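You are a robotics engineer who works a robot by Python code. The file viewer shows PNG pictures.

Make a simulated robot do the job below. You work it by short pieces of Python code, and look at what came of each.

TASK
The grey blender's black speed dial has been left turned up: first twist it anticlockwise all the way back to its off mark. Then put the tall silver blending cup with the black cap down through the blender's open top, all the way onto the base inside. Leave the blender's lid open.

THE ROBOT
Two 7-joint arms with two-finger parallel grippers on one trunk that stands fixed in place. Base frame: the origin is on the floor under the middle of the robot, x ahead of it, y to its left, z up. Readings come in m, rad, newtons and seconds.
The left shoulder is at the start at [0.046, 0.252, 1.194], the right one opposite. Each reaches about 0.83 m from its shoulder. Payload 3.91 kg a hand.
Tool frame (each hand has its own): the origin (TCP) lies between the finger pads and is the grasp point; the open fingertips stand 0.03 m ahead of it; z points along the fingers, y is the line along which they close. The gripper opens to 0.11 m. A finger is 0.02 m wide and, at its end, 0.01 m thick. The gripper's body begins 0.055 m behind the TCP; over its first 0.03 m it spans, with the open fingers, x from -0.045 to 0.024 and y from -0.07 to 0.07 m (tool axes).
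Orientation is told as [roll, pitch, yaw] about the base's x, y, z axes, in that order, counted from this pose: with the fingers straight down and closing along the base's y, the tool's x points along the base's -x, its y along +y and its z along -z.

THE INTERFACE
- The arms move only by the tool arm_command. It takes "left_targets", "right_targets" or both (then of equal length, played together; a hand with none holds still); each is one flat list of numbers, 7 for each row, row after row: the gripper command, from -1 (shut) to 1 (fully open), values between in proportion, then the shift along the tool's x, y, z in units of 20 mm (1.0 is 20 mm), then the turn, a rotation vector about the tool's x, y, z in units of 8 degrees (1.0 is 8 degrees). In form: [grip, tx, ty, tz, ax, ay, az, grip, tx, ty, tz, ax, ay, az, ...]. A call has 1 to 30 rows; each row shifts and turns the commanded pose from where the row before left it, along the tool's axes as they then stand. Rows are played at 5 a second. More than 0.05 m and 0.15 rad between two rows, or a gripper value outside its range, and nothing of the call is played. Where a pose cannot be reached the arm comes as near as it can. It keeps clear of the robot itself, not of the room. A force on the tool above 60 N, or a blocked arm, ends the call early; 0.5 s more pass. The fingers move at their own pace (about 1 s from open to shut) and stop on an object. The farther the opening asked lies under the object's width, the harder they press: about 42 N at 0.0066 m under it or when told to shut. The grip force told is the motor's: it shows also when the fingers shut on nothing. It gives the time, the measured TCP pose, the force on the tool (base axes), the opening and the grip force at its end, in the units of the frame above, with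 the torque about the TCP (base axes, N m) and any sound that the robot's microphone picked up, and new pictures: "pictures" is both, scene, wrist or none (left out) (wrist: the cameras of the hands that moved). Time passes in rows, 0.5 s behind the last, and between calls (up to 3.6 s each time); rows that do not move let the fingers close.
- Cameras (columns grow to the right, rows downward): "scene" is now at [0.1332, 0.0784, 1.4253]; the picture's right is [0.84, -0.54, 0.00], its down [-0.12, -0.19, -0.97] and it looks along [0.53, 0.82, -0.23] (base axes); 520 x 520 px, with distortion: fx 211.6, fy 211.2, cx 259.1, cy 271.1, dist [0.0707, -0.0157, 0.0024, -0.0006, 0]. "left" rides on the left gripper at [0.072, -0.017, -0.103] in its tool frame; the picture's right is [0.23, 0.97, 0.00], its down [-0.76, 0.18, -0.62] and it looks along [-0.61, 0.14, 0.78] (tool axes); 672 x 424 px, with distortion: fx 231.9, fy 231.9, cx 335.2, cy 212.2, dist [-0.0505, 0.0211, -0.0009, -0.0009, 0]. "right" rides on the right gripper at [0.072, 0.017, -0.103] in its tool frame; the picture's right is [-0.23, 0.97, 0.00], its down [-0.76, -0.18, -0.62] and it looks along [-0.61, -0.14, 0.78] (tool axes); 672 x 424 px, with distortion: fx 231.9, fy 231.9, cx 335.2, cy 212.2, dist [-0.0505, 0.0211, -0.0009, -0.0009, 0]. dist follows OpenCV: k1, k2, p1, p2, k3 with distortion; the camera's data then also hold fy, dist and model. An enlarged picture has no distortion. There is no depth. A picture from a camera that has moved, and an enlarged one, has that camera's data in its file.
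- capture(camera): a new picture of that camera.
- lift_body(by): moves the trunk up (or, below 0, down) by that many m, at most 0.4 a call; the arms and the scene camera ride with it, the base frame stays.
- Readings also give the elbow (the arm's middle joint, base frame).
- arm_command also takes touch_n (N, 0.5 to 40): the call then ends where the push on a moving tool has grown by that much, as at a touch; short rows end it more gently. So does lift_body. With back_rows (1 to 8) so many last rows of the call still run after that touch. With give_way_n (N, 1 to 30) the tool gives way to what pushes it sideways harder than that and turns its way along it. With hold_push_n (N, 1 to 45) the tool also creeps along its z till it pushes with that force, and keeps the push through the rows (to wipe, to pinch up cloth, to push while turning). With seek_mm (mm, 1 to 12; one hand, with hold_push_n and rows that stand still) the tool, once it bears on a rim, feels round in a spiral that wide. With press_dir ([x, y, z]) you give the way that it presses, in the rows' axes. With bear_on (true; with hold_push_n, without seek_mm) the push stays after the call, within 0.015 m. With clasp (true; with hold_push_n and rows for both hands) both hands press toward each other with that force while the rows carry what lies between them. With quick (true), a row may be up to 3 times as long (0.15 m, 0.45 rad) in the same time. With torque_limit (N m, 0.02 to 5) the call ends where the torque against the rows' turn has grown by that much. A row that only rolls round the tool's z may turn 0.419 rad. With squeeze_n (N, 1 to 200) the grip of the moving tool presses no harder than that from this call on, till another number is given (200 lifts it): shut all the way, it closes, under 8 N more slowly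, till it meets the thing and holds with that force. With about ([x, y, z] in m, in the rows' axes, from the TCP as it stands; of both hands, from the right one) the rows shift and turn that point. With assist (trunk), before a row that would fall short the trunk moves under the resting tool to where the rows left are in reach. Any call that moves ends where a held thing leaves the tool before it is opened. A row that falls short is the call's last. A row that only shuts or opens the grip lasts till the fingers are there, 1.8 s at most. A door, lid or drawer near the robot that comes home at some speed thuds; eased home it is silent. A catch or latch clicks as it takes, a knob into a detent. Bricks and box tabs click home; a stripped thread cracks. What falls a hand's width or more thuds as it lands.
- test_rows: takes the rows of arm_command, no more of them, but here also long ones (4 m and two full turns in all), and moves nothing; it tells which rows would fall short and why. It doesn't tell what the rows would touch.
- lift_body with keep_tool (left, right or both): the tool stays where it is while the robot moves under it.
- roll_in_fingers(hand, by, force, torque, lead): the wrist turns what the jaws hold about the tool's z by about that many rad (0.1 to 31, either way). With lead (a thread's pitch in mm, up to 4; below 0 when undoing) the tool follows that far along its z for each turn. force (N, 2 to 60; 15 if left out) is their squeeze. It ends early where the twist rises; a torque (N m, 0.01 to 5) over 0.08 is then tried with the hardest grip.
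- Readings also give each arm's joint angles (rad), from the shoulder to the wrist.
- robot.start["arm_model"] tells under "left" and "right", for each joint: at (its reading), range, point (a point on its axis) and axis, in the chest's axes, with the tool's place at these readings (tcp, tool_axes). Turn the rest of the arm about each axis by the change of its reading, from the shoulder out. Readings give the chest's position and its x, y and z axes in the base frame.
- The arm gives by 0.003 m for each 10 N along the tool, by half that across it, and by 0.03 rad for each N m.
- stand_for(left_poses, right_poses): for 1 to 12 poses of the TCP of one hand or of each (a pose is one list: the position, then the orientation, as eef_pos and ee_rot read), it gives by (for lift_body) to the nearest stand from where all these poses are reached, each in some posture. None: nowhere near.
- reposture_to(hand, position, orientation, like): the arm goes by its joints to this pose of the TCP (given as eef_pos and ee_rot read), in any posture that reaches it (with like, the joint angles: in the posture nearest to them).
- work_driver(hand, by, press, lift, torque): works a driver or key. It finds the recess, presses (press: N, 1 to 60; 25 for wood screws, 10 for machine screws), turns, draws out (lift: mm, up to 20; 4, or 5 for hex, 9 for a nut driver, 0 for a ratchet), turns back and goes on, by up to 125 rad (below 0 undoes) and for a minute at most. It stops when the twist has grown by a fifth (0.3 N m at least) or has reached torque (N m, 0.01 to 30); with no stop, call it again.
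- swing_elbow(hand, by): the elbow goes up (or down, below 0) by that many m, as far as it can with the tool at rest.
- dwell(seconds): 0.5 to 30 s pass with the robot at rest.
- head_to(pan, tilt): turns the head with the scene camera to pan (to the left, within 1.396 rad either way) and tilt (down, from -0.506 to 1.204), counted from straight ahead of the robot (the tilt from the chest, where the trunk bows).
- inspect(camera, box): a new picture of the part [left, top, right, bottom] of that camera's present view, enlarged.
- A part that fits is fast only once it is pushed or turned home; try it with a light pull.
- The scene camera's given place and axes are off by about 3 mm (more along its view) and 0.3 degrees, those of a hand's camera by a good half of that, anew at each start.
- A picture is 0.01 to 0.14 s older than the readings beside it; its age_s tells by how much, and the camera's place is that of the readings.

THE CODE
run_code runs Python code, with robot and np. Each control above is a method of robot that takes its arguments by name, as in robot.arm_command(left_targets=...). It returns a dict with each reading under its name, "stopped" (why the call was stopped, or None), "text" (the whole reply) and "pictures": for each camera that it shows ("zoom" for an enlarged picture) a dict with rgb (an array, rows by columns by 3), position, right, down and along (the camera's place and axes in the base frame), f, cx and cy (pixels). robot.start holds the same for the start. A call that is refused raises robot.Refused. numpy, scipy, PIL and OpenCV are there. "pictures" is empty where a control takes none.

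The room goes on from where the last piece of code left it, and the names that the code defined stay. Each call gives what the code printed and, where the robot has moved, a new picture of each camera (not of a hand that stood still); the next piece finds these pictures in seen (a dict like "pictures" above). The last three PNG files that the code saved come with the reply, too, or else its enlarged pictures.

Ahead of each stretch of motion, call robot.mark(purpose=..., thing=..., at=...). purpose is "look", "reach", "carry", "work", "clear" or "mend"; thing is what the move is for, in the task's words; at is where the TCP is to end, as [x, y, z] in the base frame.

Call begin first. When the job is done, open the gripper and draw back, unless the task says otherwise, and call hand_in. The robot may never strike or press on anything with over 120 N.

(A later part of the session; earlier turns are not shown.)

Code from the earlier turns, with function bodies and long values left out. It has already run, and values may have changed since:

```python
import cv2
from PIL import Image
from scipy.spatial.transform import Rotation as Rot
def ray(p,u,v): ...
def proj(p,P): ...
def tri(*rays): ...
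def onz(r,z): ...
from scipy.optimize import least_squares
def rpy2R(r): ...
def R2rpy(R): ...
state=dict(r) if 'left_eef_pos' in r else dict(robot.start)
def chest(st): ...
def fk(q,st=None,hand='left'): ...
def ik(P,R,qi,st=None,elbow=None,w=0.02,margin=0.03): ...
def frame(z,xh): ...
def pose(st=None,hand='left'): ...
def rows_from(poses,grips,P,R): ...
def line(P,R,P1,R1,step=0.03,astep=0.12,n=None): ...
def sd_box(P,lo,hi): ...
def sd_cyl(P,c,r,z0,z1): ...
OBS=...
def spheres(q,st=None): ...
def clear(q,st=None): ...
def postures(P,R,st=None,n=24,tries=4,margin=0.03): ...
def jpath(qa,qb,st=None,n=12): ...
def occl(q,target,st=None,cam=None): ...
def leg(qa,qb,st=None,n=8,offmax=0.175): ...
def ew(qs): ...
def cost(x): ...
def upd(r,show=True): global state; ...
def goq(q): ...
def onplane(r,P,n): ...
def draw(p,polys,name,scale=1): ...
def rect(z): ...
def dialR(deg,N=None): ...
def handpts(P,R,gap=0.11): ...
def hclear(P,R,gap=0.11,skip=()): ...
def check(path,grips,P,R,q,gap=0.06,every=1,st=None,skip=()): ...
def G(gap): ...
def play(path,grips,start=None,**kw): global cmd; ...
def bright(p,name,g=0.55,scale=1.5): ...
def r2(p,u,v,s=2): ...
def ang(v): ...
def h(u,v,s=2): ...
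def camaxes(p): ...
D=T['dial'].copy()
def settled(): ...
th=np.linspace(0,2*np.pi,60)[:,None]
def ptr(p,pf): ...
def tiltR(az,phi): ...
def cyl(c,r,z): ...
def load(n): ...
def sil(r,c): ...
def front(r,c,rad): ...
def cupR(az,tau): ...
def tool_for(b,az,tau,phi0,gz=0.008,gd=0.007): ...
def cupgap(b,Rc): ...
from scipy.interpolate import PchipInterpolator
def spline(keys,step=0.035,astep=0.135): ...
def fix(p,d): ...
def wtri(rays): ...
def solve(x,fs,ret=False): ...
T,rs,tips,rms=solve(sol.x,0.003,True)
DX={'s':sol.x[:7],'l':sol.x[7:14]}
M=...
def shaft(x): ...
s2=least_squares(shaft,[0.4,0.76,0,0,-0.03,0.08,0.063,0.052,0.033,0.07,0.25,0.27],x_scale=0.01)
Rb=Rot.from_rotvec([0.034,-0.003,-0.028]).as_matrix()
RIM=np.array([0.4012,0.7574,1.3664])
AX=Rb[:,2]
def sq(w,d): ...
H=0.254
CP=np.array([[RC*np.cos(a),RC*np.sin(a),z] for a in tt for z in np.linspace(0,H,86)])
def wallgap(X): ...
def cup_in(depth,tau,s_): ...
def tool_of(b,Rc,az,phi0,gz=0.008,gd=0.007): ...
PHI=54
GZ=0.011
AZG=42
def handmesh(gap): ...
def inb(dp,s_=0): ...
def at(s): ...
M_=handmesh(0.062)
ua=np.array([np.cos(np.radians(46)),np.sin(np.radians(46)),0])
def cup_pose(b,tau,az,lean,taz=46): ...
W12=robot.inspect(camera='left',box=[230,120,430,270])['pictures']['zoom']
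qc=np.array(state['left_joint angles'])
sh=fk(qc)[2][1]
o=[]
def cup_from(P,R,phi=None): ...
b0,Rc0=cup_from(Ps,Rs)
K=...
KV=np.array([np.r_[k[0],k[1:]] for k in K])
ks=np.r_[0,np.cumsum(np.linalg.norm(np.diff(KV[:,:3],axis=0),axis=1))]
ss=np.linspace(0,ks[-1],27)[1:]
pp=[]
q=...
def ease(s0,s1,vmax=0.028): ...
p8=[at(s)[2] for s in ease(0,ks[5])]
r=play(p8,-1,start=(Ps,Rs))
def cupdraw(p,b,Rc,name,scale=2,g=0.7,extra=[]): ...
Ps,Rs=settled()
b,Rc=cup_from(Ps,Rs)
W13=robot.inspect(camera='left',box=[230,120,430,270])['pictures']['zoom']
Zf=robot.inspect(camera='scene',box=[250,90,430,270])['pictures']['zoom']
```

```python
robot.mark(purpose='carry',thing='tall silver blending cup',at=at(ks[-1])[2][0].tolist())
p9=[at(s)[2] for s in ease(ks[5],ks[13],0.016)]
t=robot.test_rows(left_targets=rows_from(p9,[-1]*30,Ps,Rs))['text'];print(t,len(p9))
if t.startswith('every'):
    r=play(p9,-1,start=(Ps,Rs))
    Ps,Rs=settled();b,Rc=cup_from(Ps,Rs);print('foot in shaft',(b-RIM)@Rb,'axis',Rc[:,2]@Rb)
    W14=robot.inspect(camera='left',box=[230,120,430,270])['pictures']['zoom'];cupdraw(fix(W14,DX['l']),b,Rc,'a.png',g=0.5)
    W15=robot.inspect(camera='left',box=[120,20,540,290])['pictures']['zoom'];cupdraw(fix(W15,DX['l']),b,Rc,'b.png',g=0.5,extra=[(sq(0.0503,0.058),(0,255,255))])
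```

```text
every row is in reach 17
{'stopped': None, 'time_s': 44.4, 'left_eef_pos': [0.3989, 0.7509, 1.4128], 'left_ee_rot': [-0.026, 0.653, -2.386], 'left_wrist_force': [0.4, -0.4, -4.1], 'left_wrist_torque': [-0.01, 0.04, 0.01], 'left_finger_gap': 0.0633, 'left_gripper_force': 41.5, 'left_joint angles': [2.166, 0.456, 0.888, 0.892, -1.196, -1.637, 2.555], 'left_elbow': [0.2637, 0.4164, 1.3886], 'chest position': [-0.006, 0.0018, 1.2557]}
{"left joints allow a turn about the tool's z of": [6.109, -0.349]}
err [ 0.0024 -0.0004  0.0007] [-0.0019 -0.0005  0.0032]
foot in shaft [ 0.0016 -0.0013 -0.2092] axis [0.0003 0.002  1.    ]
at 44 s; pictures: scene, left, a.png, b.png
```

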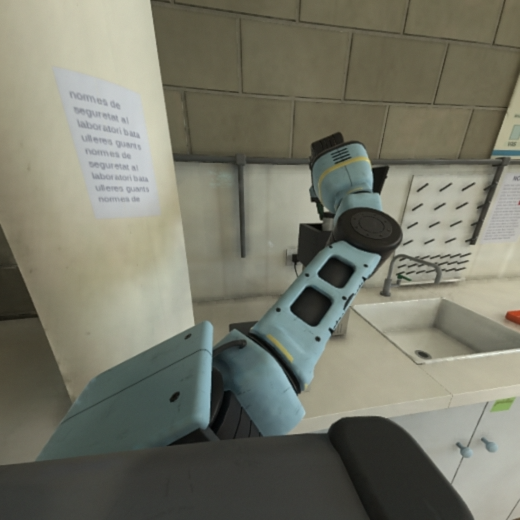

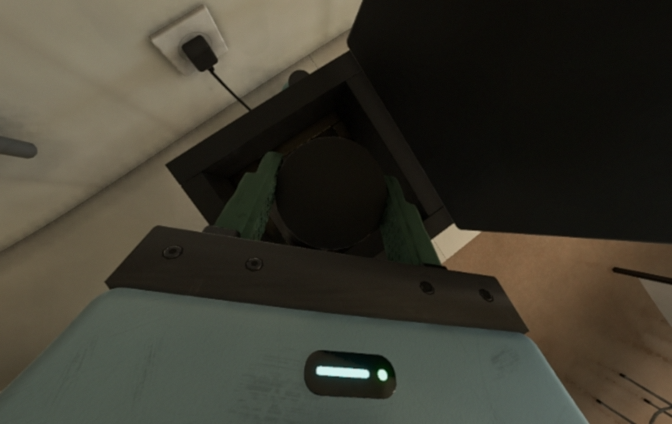

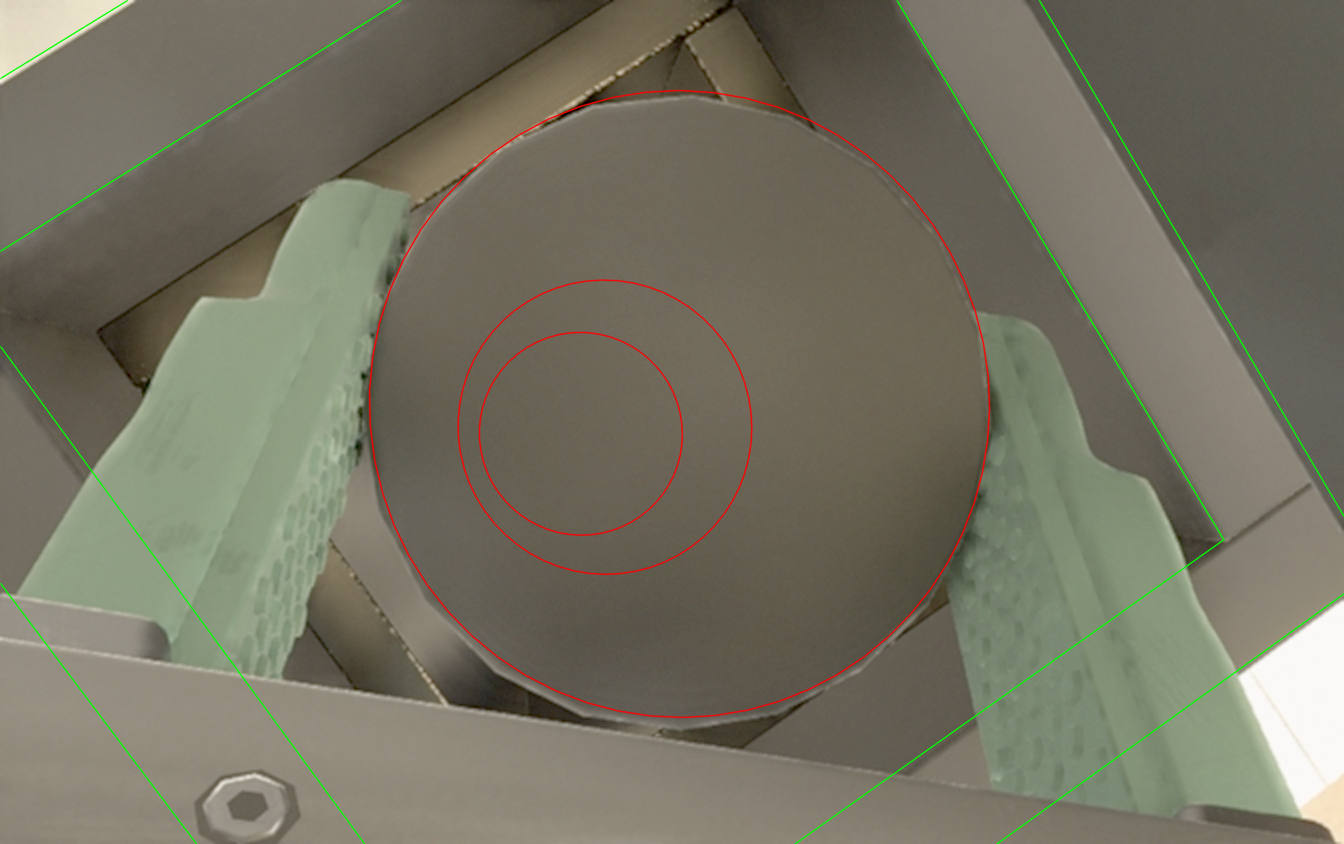

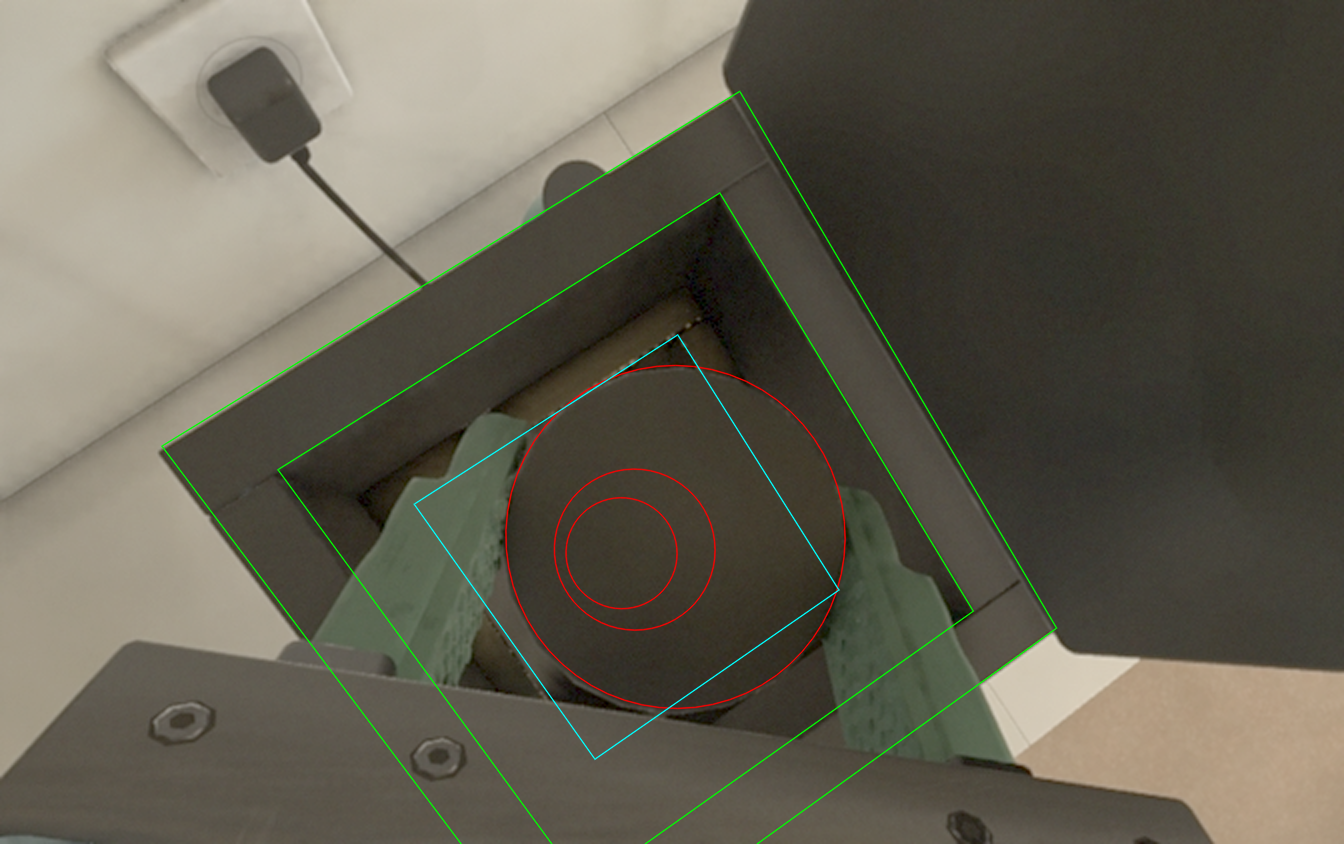

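```python
def crop(p,box,s=8,g=0.5):
    im=(255*(p['rgb'][box[1]:box[3],box[0]:box[2]]/255.)**g).astype(np.float32);im=(im-im.min())/(im.max()-im.min())*255
    return cv2.resize(im.astype(np.uint8),None,fx=s,fy=s,interpolation=cv2.INTER_CUBIC)
rowsim=[np.hstack([crop(p,bx) for p in (W12,W13,W14)]) for bx in ([280,35,330,70],[365,340,415,375],[250,50,300,85])]
im=np.vstack(rowsim)
for y in range(0,im.shape[0],40): im[y,::4]=(255,0,0)
Image.fromarray(im).save('a.png')
from scipy.ndimage import gaussian_filter
def edge(p,xs,y0,y1):
    g=gaussian_filter(p['rgb'].mean(2).astype(float),0.7);o=[]
    for x in xs:
        d=np.abs(np.diff(g[y0:y1,x]));k=d.argmax();k=min(max(k,1),len(d)-2);o.append(y0+k+0.5+0.5*(d[k-1]-d[k+1])/(d[k-1]-2*d[k]+d[k+1]))
    return np.mean(o)
print([(edge(p,range(270,315),42,75),edge(p,range(392,425),328,360)) for p in (W12,W13)])
```

```text
[(np.float64(56.271682994384214), np.float64(345.14917059711064)), (np.float64(56.313522020030625), np.float64(345.29006106405353))]
at 44 s; pictures: a.png
```

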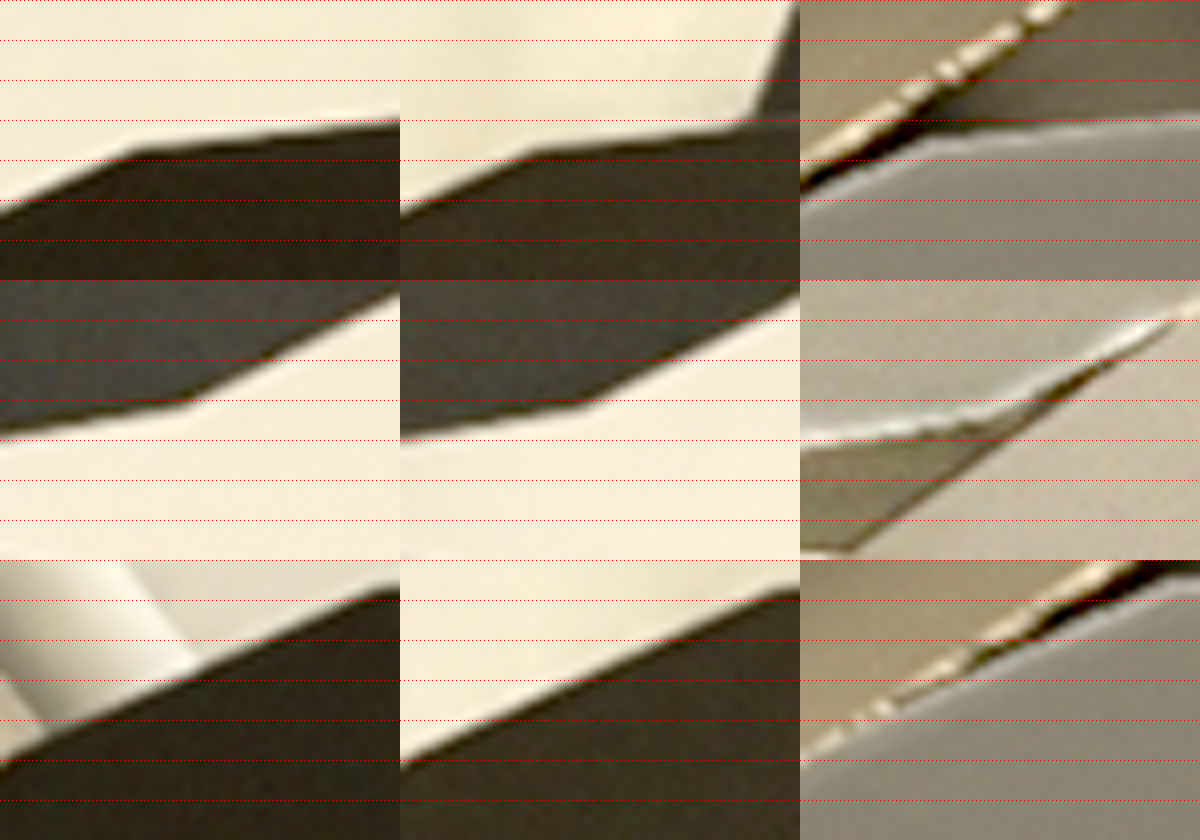

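```python
def at_depth(dp,off=(0,0)):
    b,Rc,az=cup_pose(RIM+Rb@np.array([off[0],off[1],-dp]),0,44,1);return tool_of(b,Rc,az,PHI,GZ)
p10=[at_depth(d) for d in list(np.arange(0.215,0.2451,0.005))+list(np.arange(0.248,0.2781,0.0025))]
r=play(p10,-1,start=(Ps,Rs),touch_n=6)
print([l for l in r['text'].split('\n') if 'sound' in l or 'stopped' in l or 'heard' in l])
Ps,Rs=settled();b,Rc=cup_from(Ps,Rs);print('foot in shaft',(b-RIM)@Rb,'axis',Rc[:,2]@Rb,'hand gap',wallgap(Ps+handmesh(0.0633)@Rs.T).min())
W15=robot.inspect(camera='left',box=[80,0,580,310])['pictures']['zoom'];cupdraw(fix(W15,DX['l']),b,Rc,'b.png',g=0.5,extra=[(sq(0.0503,0.058),(0,255,255))])
Zf=robot.inspect(camera='scene',box=[285,170,385,270])['pictures']['zoom'];bright(Zf,'a.png',0.6,2)
```

```text
{'stopped': "stopped in row 18 (left hand): the force on the tool changed by as much as was asked; the commanded pose now lies on the row's line, as far along as the tool got", 'time_s': 48.5, 'left_eef_pos': [0.3971, 0.7525, 1.3564], 'left_ee_rot': [-0.03, 0.658, -2.389], 'left_wrist_force': [-0.8, 0.1, -3.1], 'left_wrist_torque': [-0.03, 0.03, -0.01], 'left_finger_gap': 0.0633, 'left_gripper_force': 42.2, 'left_joint angles': [2.007, 0.4, 0.986, 1.107, -1.154, -1.602, 2.443], 'left_elbow': [0.289, 0.4015, 1.351], 'chest position': [-0.0096, -0.0003, 1.2559]}
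{"left joints allow a turn about the tool's z of": [6.283, -0.524], 'stopped in row 18 (left hand)': "the force on the tool changed by as much as was asked; the commanded pose now lies on the row's line, as far along as the tool got"}
err [ 0.0004 -0.0011  0.0123] [ 0.0038 -0.002   0.0026]
["stopped in row 18 (left hand): the force on the tool changed by as much as was asked; the commanded pose now lies on the row's line, as far along as the tool got"]
foot in shaft [ 0.0008  0.0003 -0.2649] axis [-0.0017 -0.0032  1.    ] hand gap 0.006956199116104784
at 48 s; pictures: scene, left, b.png, a.png
```

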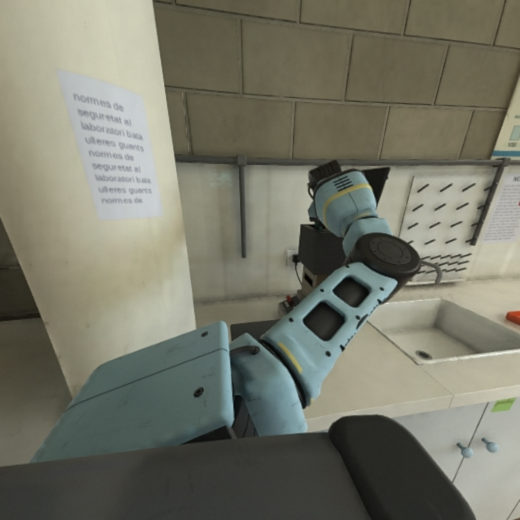

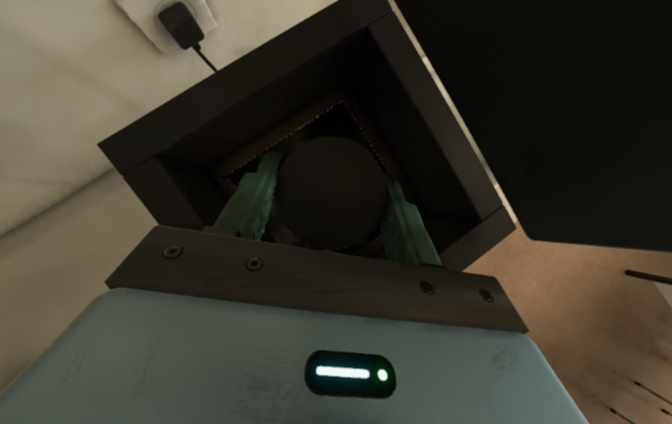

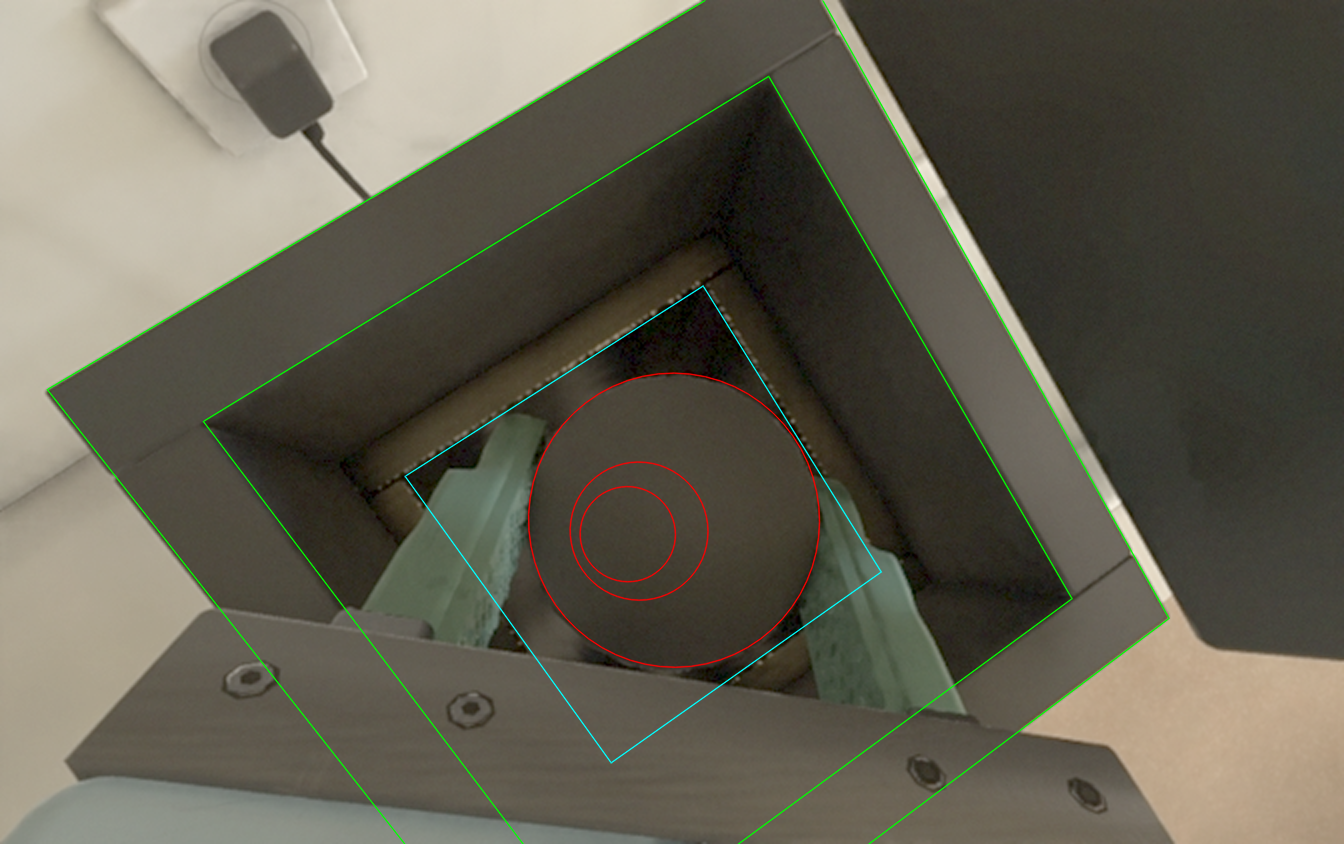

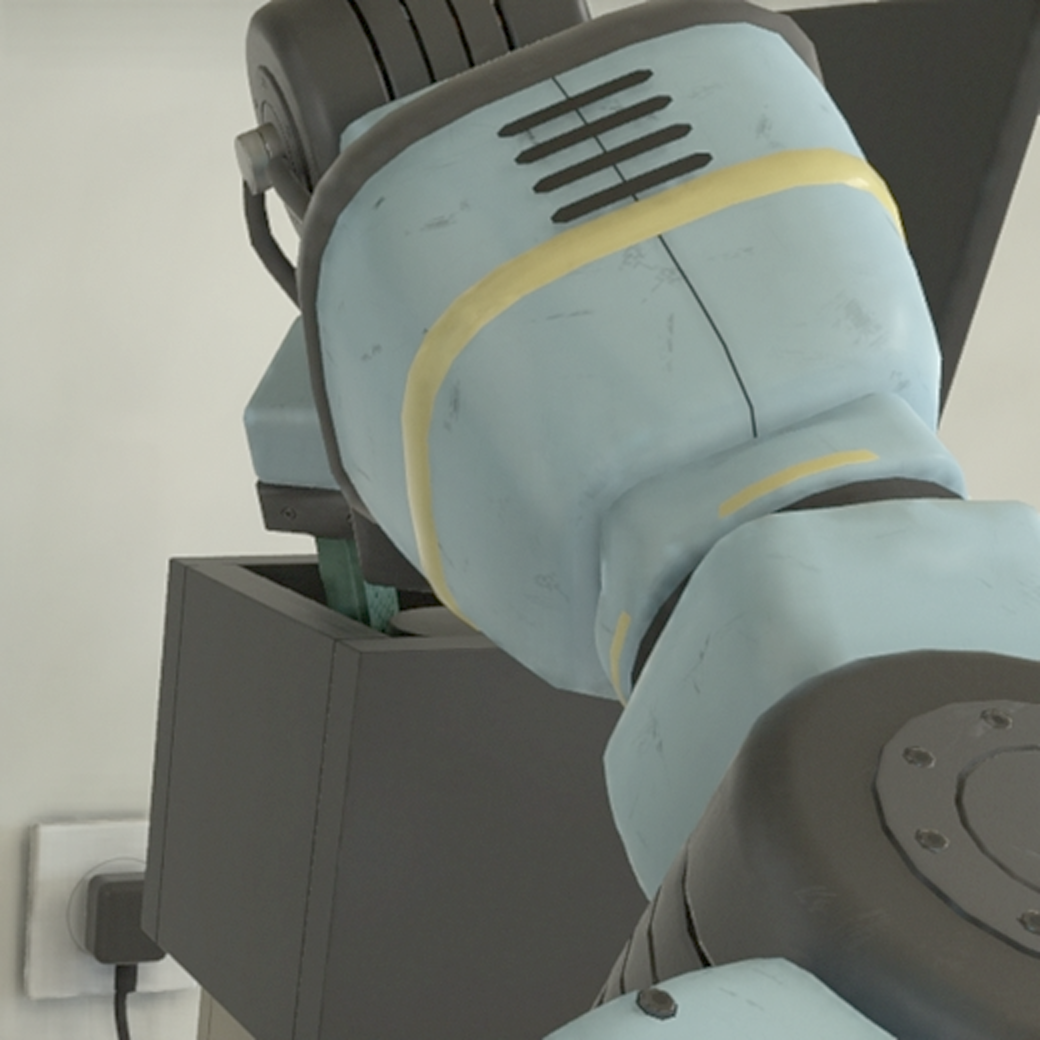

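```python
W15f=fix(W15,DX['l']);W14f=fix(W14,DX['l'])
M=M[:22]+[(W15f,(46,390),-1,1,0),(W15f,(1169,617),1,-1,0),(W15f,(205,422),-1,1,1),(W15f,(769,77),1,1,1),(W15f,(1073,598),1,-1,1),(W15f,(342,465),-1,1,2),(W15f,(703,282),1,1,3),(W15f,(401,477),-1,1,3),
(W14f,(98,332),-1,1,2),(W14f,(684,38),1,1,3),(W14f,(1228,543),1,-1,1)]
def shaft(x):
    c=np.r_[x[:2],x[12]];Rb_=Rot.from_rotvec(x[2:5]).as_matrix();w=x[5:9];dz=x[9:12]
    lv=[(w[0],0),(w[1],0),(w[1],dz[0]),(w[2],dz[0]),(w[2],dz[1]),(w[3],dz[1]),(w[3],dz[2])]
    return np.concatenate([proj(p,c+Rb_@np.array([a*lv[l][0],b*lv[l][0],-lv[l][1]]))[0]-np.array(h(*uv)) for p,uv,a,b,l in M])
s3=least_squares(shaft,np.r_[s2.x,RIM[2]],x_scale=0.01);print(s3.x,np.abs(s3.fun).max())
print('seat edge z',s3.x[12]-s3.x[10],'floor z',s3.x[12]-s3.x[11],'base top z',(T['tow_b'][2]+T['tow_f'][2])/2,'cup foot z',b[2])
```

```text
[ 0.4008  0.757   0.0348 -0.0053 -0.027   0.0783  0.0612  0.0496  0.0339
  0.0566  0.2468  0.2648  1.3684] 3.125193088499657
seat edge z 1.12158671088186 floor z 1.1035612473898024 base top z 1.1029612356957919 cup foot z 1.1017048455990366
at 48 s; pictures: none, as the robot has not moved
```

```python
r=play([(Ps-AX*0.001,Rs)]*3,-1,start=(Ps,Rs))
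P1=Ps-AX*0.001
upp=[(P1,Rs),(P1,Rs)]+[(P1+AX*d-ua*k,Rs) for d,k in ((0.006,0),(0.02,0),(0.04,0.002),(0.06,0.008),(0.075,0.018))]
robot.mark(purpose='clear',thing='tall silver blending cup',at=upp[-1][0].tolist())
r=play(upp,G(0.072),start=(P1,Rs))
W16=robot.inspect(camera='left',box=[150,10,510,260])['pictures']['zoom'];cupdraw(fix(W16,DX['l']),b,Rc,'b.png',g=0.5)
```

```text
{'stopped': None, 'time_s': 49.1, 'left_eef_pos': [0.3966, 0.7525, 1.3564], 'left_ee_rot': [-0.028, 0.66, -2.389], 'left_wrist_force': [-0.1, -1.4, -0.1], 'left_wrist_torque': [-0.01, -0.06, -0.01], 'left_finger_gap': 0.0633, 'left_gripper_force': 41.8, 'left_joint angles': [2.005, 0.4, 0.986, 1.11, -1.152, -1.602, 2.442], 'left_elbow': [0.289, 0.4015, 1.351], 'chest position': [-0.0095, -0.0005, 1.256]}
{'left_mean force': [0.58, -0.58, -0.17], 'right_mean force': [-0.27, -0.02, 0.25], "left joints allow a turn about the tool's z of": [6.283, -0.524]}
err [-0.0003 -0.0002  0.0002] [ 0.001  -0.0022 -0.0007]
{'stopped': None, 'time_s': 52.3, 'left_eef_pos': [0.3848, 0.737, 1.4295], 'left_ee_rot': [-0.03, 0.658, -2.389], 'left_wrist_force': [-0.5, -0.8, 0.3], 'left_wrist_torque': [-0.03, 0.01, 0.02], 'left_finger_gap': 0.0724, 'left_gripper_force': 0.0, 'left_joint angles': [2.171, 0.422, 0.871, 0.956, -1.215, -1.677, 2.52], 'left_elbow': [0.2699, 0.41, 1.3984], 'chest position': [-0.0095, -0.0003, 1.2559]}
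{"left joints allow a turn about the tool's z of": [6.109, -0.524]}
err [ 0.0006 -0.0002 -0.0017] [0.0007 0.0003 0.0006]
at 52 s; pictures: scene, left, b.png
```

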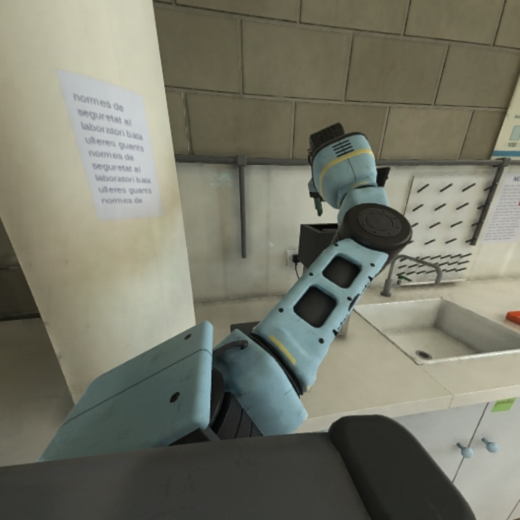

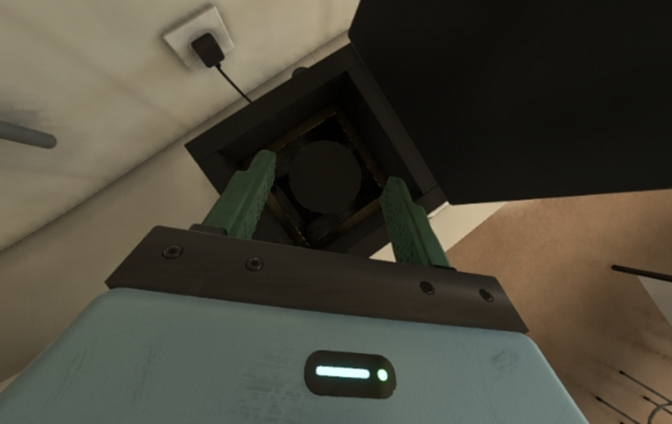

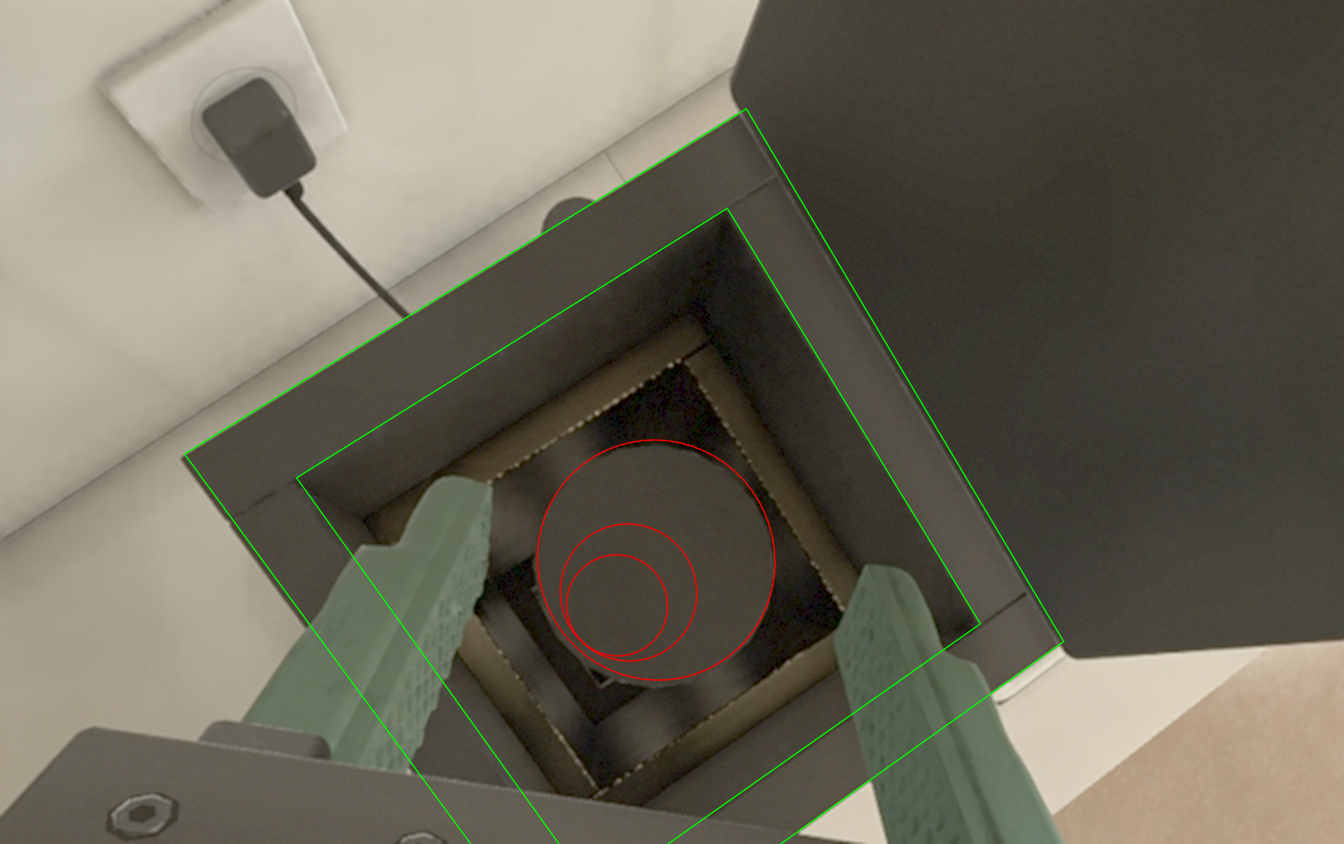

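```python
Ps,Rs=settled();Rf=tiltR(38,50);Pf=np.array([0.47,0.48,1.41])
p11=spline([(Ps,Rs),(np.array([0.365,0.69,1.445]),Rs),(np.array([0.38,0.59,1.445]),tiltR(41,51)),(Pf,Rf)],step=0.033)
g=list(np.linspace(G(0.074),1,len(p11)))
rows=check(p11,g,Ps,Rs,np.array(state['left_joint angles']),gap=0.09,skip=('cup',))
t=robot.test_rows(left_targets=rows.ravel().tolist())['text'];print(t)
if t.startswith('every') and min(hclear(p,r_,0.09,('cup',))[0] for p,r_ in p11)>0.015:
    robot.mark(purpose='clear',thing='blender',at=Pf.tolist())
    r=play(p11,g,start=(Ps,Rs))
    sc=robot.capture(camera='scene')['pictures']['scene'];u,v=proj(sc,D)[0].round().astype(int).tolist()
    robot.inspect(camera='scene',box=[u-25,v-28,u+25,v+22]);robot.inspect(camera='scene',box=[220,150,430,370])
```

```text
rows 10 max step 0.031 0.023
1 [0.37  0.713 1.441] [ 0.43  0.44 -0.79] [0.58 0.54 0.61] [ 2.16  0.36  0.85  1.09 -1.24 -1.74  2.46] 0.0 [0.28 0.39 1.4 ] (0.076, 'lid') (0.039, 'top')
2 [0.365 0.683 1.445] [ 0.43  0.44 -0.79] [0.58 0.54 0.61] [ 2.13  0.28  0.83  1.21 -1.26 -1.79  2.42] 0.0 [0.29 0.37 1.39] (0.091, 'lid') (0.046, 'top')
3 [0.368 0.653 1.445] [ 0.44  0.43 -0.79] [0.58 0.53 0.62] [ 2.1   0.21  0.82  1.32 -1.27 -1.83  2.39] 0.0 [0.3  0.34 1.39] (0.092, 'lid') (0.046, 'top')
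4 [0.372 0.623 1.445] [ 0.46  0.42 -0.78] [0.58 0.52 0.62] [ 2.08  0.14  0.81  1.41 -1.29 -1.87  2.38] 0.0 [0.31 0.32 1.38] (0.095, 'lid') (0.046, 'top')
5 [0.379 0.593 1.445] [ 0.47  0.41 -0.78] [0.59 0.51 0.63] [ 2.05  0.07  0.79  1.49 -1.3  -1.89  2.37] 0.0 [0.32 0.3  1.38] (0.103, 'lid') (0.055, 'top')
6 [0.39  0.564 1.443] [ 0.49  0.41 -0.77] [0.59 0.5  0.63] [ 2.02 -0.    0.78  1.54 -1.3  -1.91  2.38] 0.0 [0.32 0.27 1.37] (0.112, 'lid') (0.073, 'top')
7 [0.406 0.539 1.437] [ 0.49  0.4  -0.77] [0.59 0.49 0.64] [ 1.99 -0.06  0.77  1.57 -1.3  -1.91  2.42] 0.0 [0.33 0.25 1.36] (0.119, 'lid') (0.089, 'top')
8 [0.425 0.517 1.429] [ 0.5   0.4  -0.77] [0.6  0.48 0.64] [ 1.95 -0.12  0.77  1.58 -1.29 -1.9   2.47] 0.0 [0.33 0.23 1.35] (0.128, 'lid') (0.104, 'top')
9 [0.447 0.497 1.42 ] [ 0.5   0.4  -0.77] [0.6  0.48 0.64] [ 1.92 -0.17  0.77  1.58 -1.28 -1.88  2.52] 0.0 [0.33 0.22 1.34] (0.139, 'lid') (0.113, 'lid')
10 [0.47 0.48 1.41] [ 0.51  0.4  -0.77] [0.6  0.47 0.64] [ 1.89 -0.21  0.77  1.56 -1.26 -1.85  2.58] 0.0 [0.33 0.2  1.33] (0.151, 'lid') (0.124, 'lid')
every row is in reach
{'stopped': None, 'time_s': 54.7, 'left_eef_pos': [0.4685, 0.4793, 1.41], 'left_ee_rot': [0.003, 0.694, -2.478], 'left_wrist_force': [-0.6, 0.0, -0.3], 'left_wrist_torque': [0.02, -0.01, 0.0], 'left_finger_gap': 0.11, 'left_gripper_force': 0.0, 'left_joint angles': [2.016, -0.316, 0.984, 1.559, -1.442, -1.679, 2.545], 'left_elbow': [0.3142, 0.1721, 1.3629], 'chest position': [-0.0106, -0.0013, 1.2568]}
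{"left joints allow a turn about the tool's z of": [5.585, -0.349]}
err [-0.0015 -0.0007  0.    ] [-0.0044  0.0018 -0.0016]
at 55 s; pictures: scene, left, 191_zoom.png, 192_zoom.png
```

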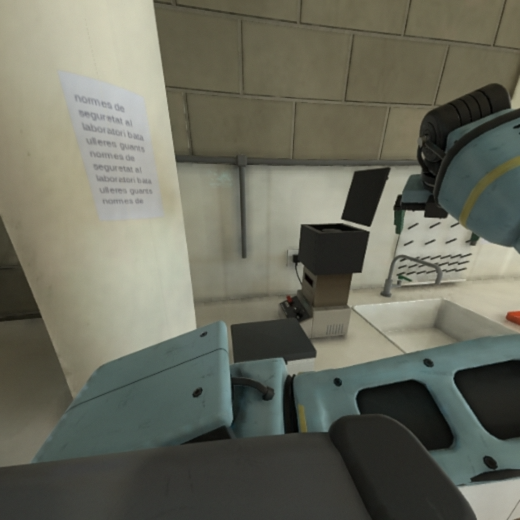

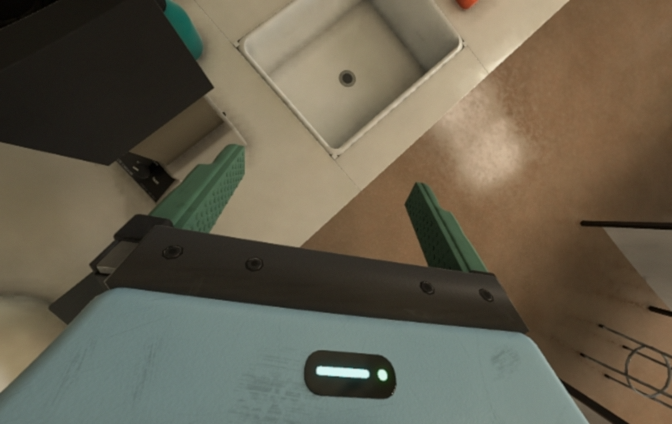

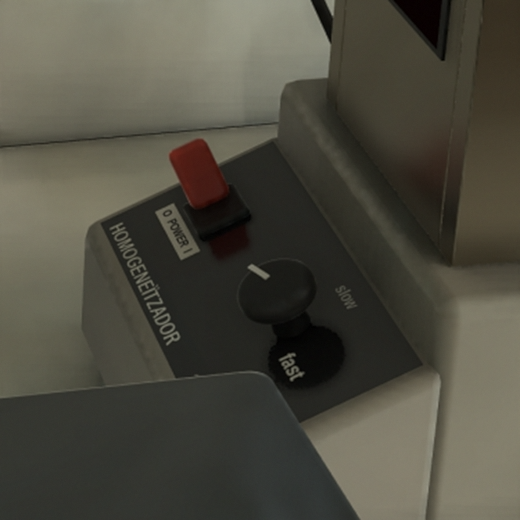

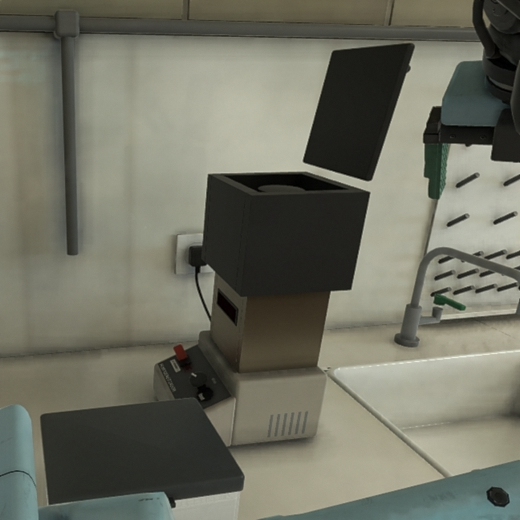

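Request:
hand_in()

```text
Handed in.
```

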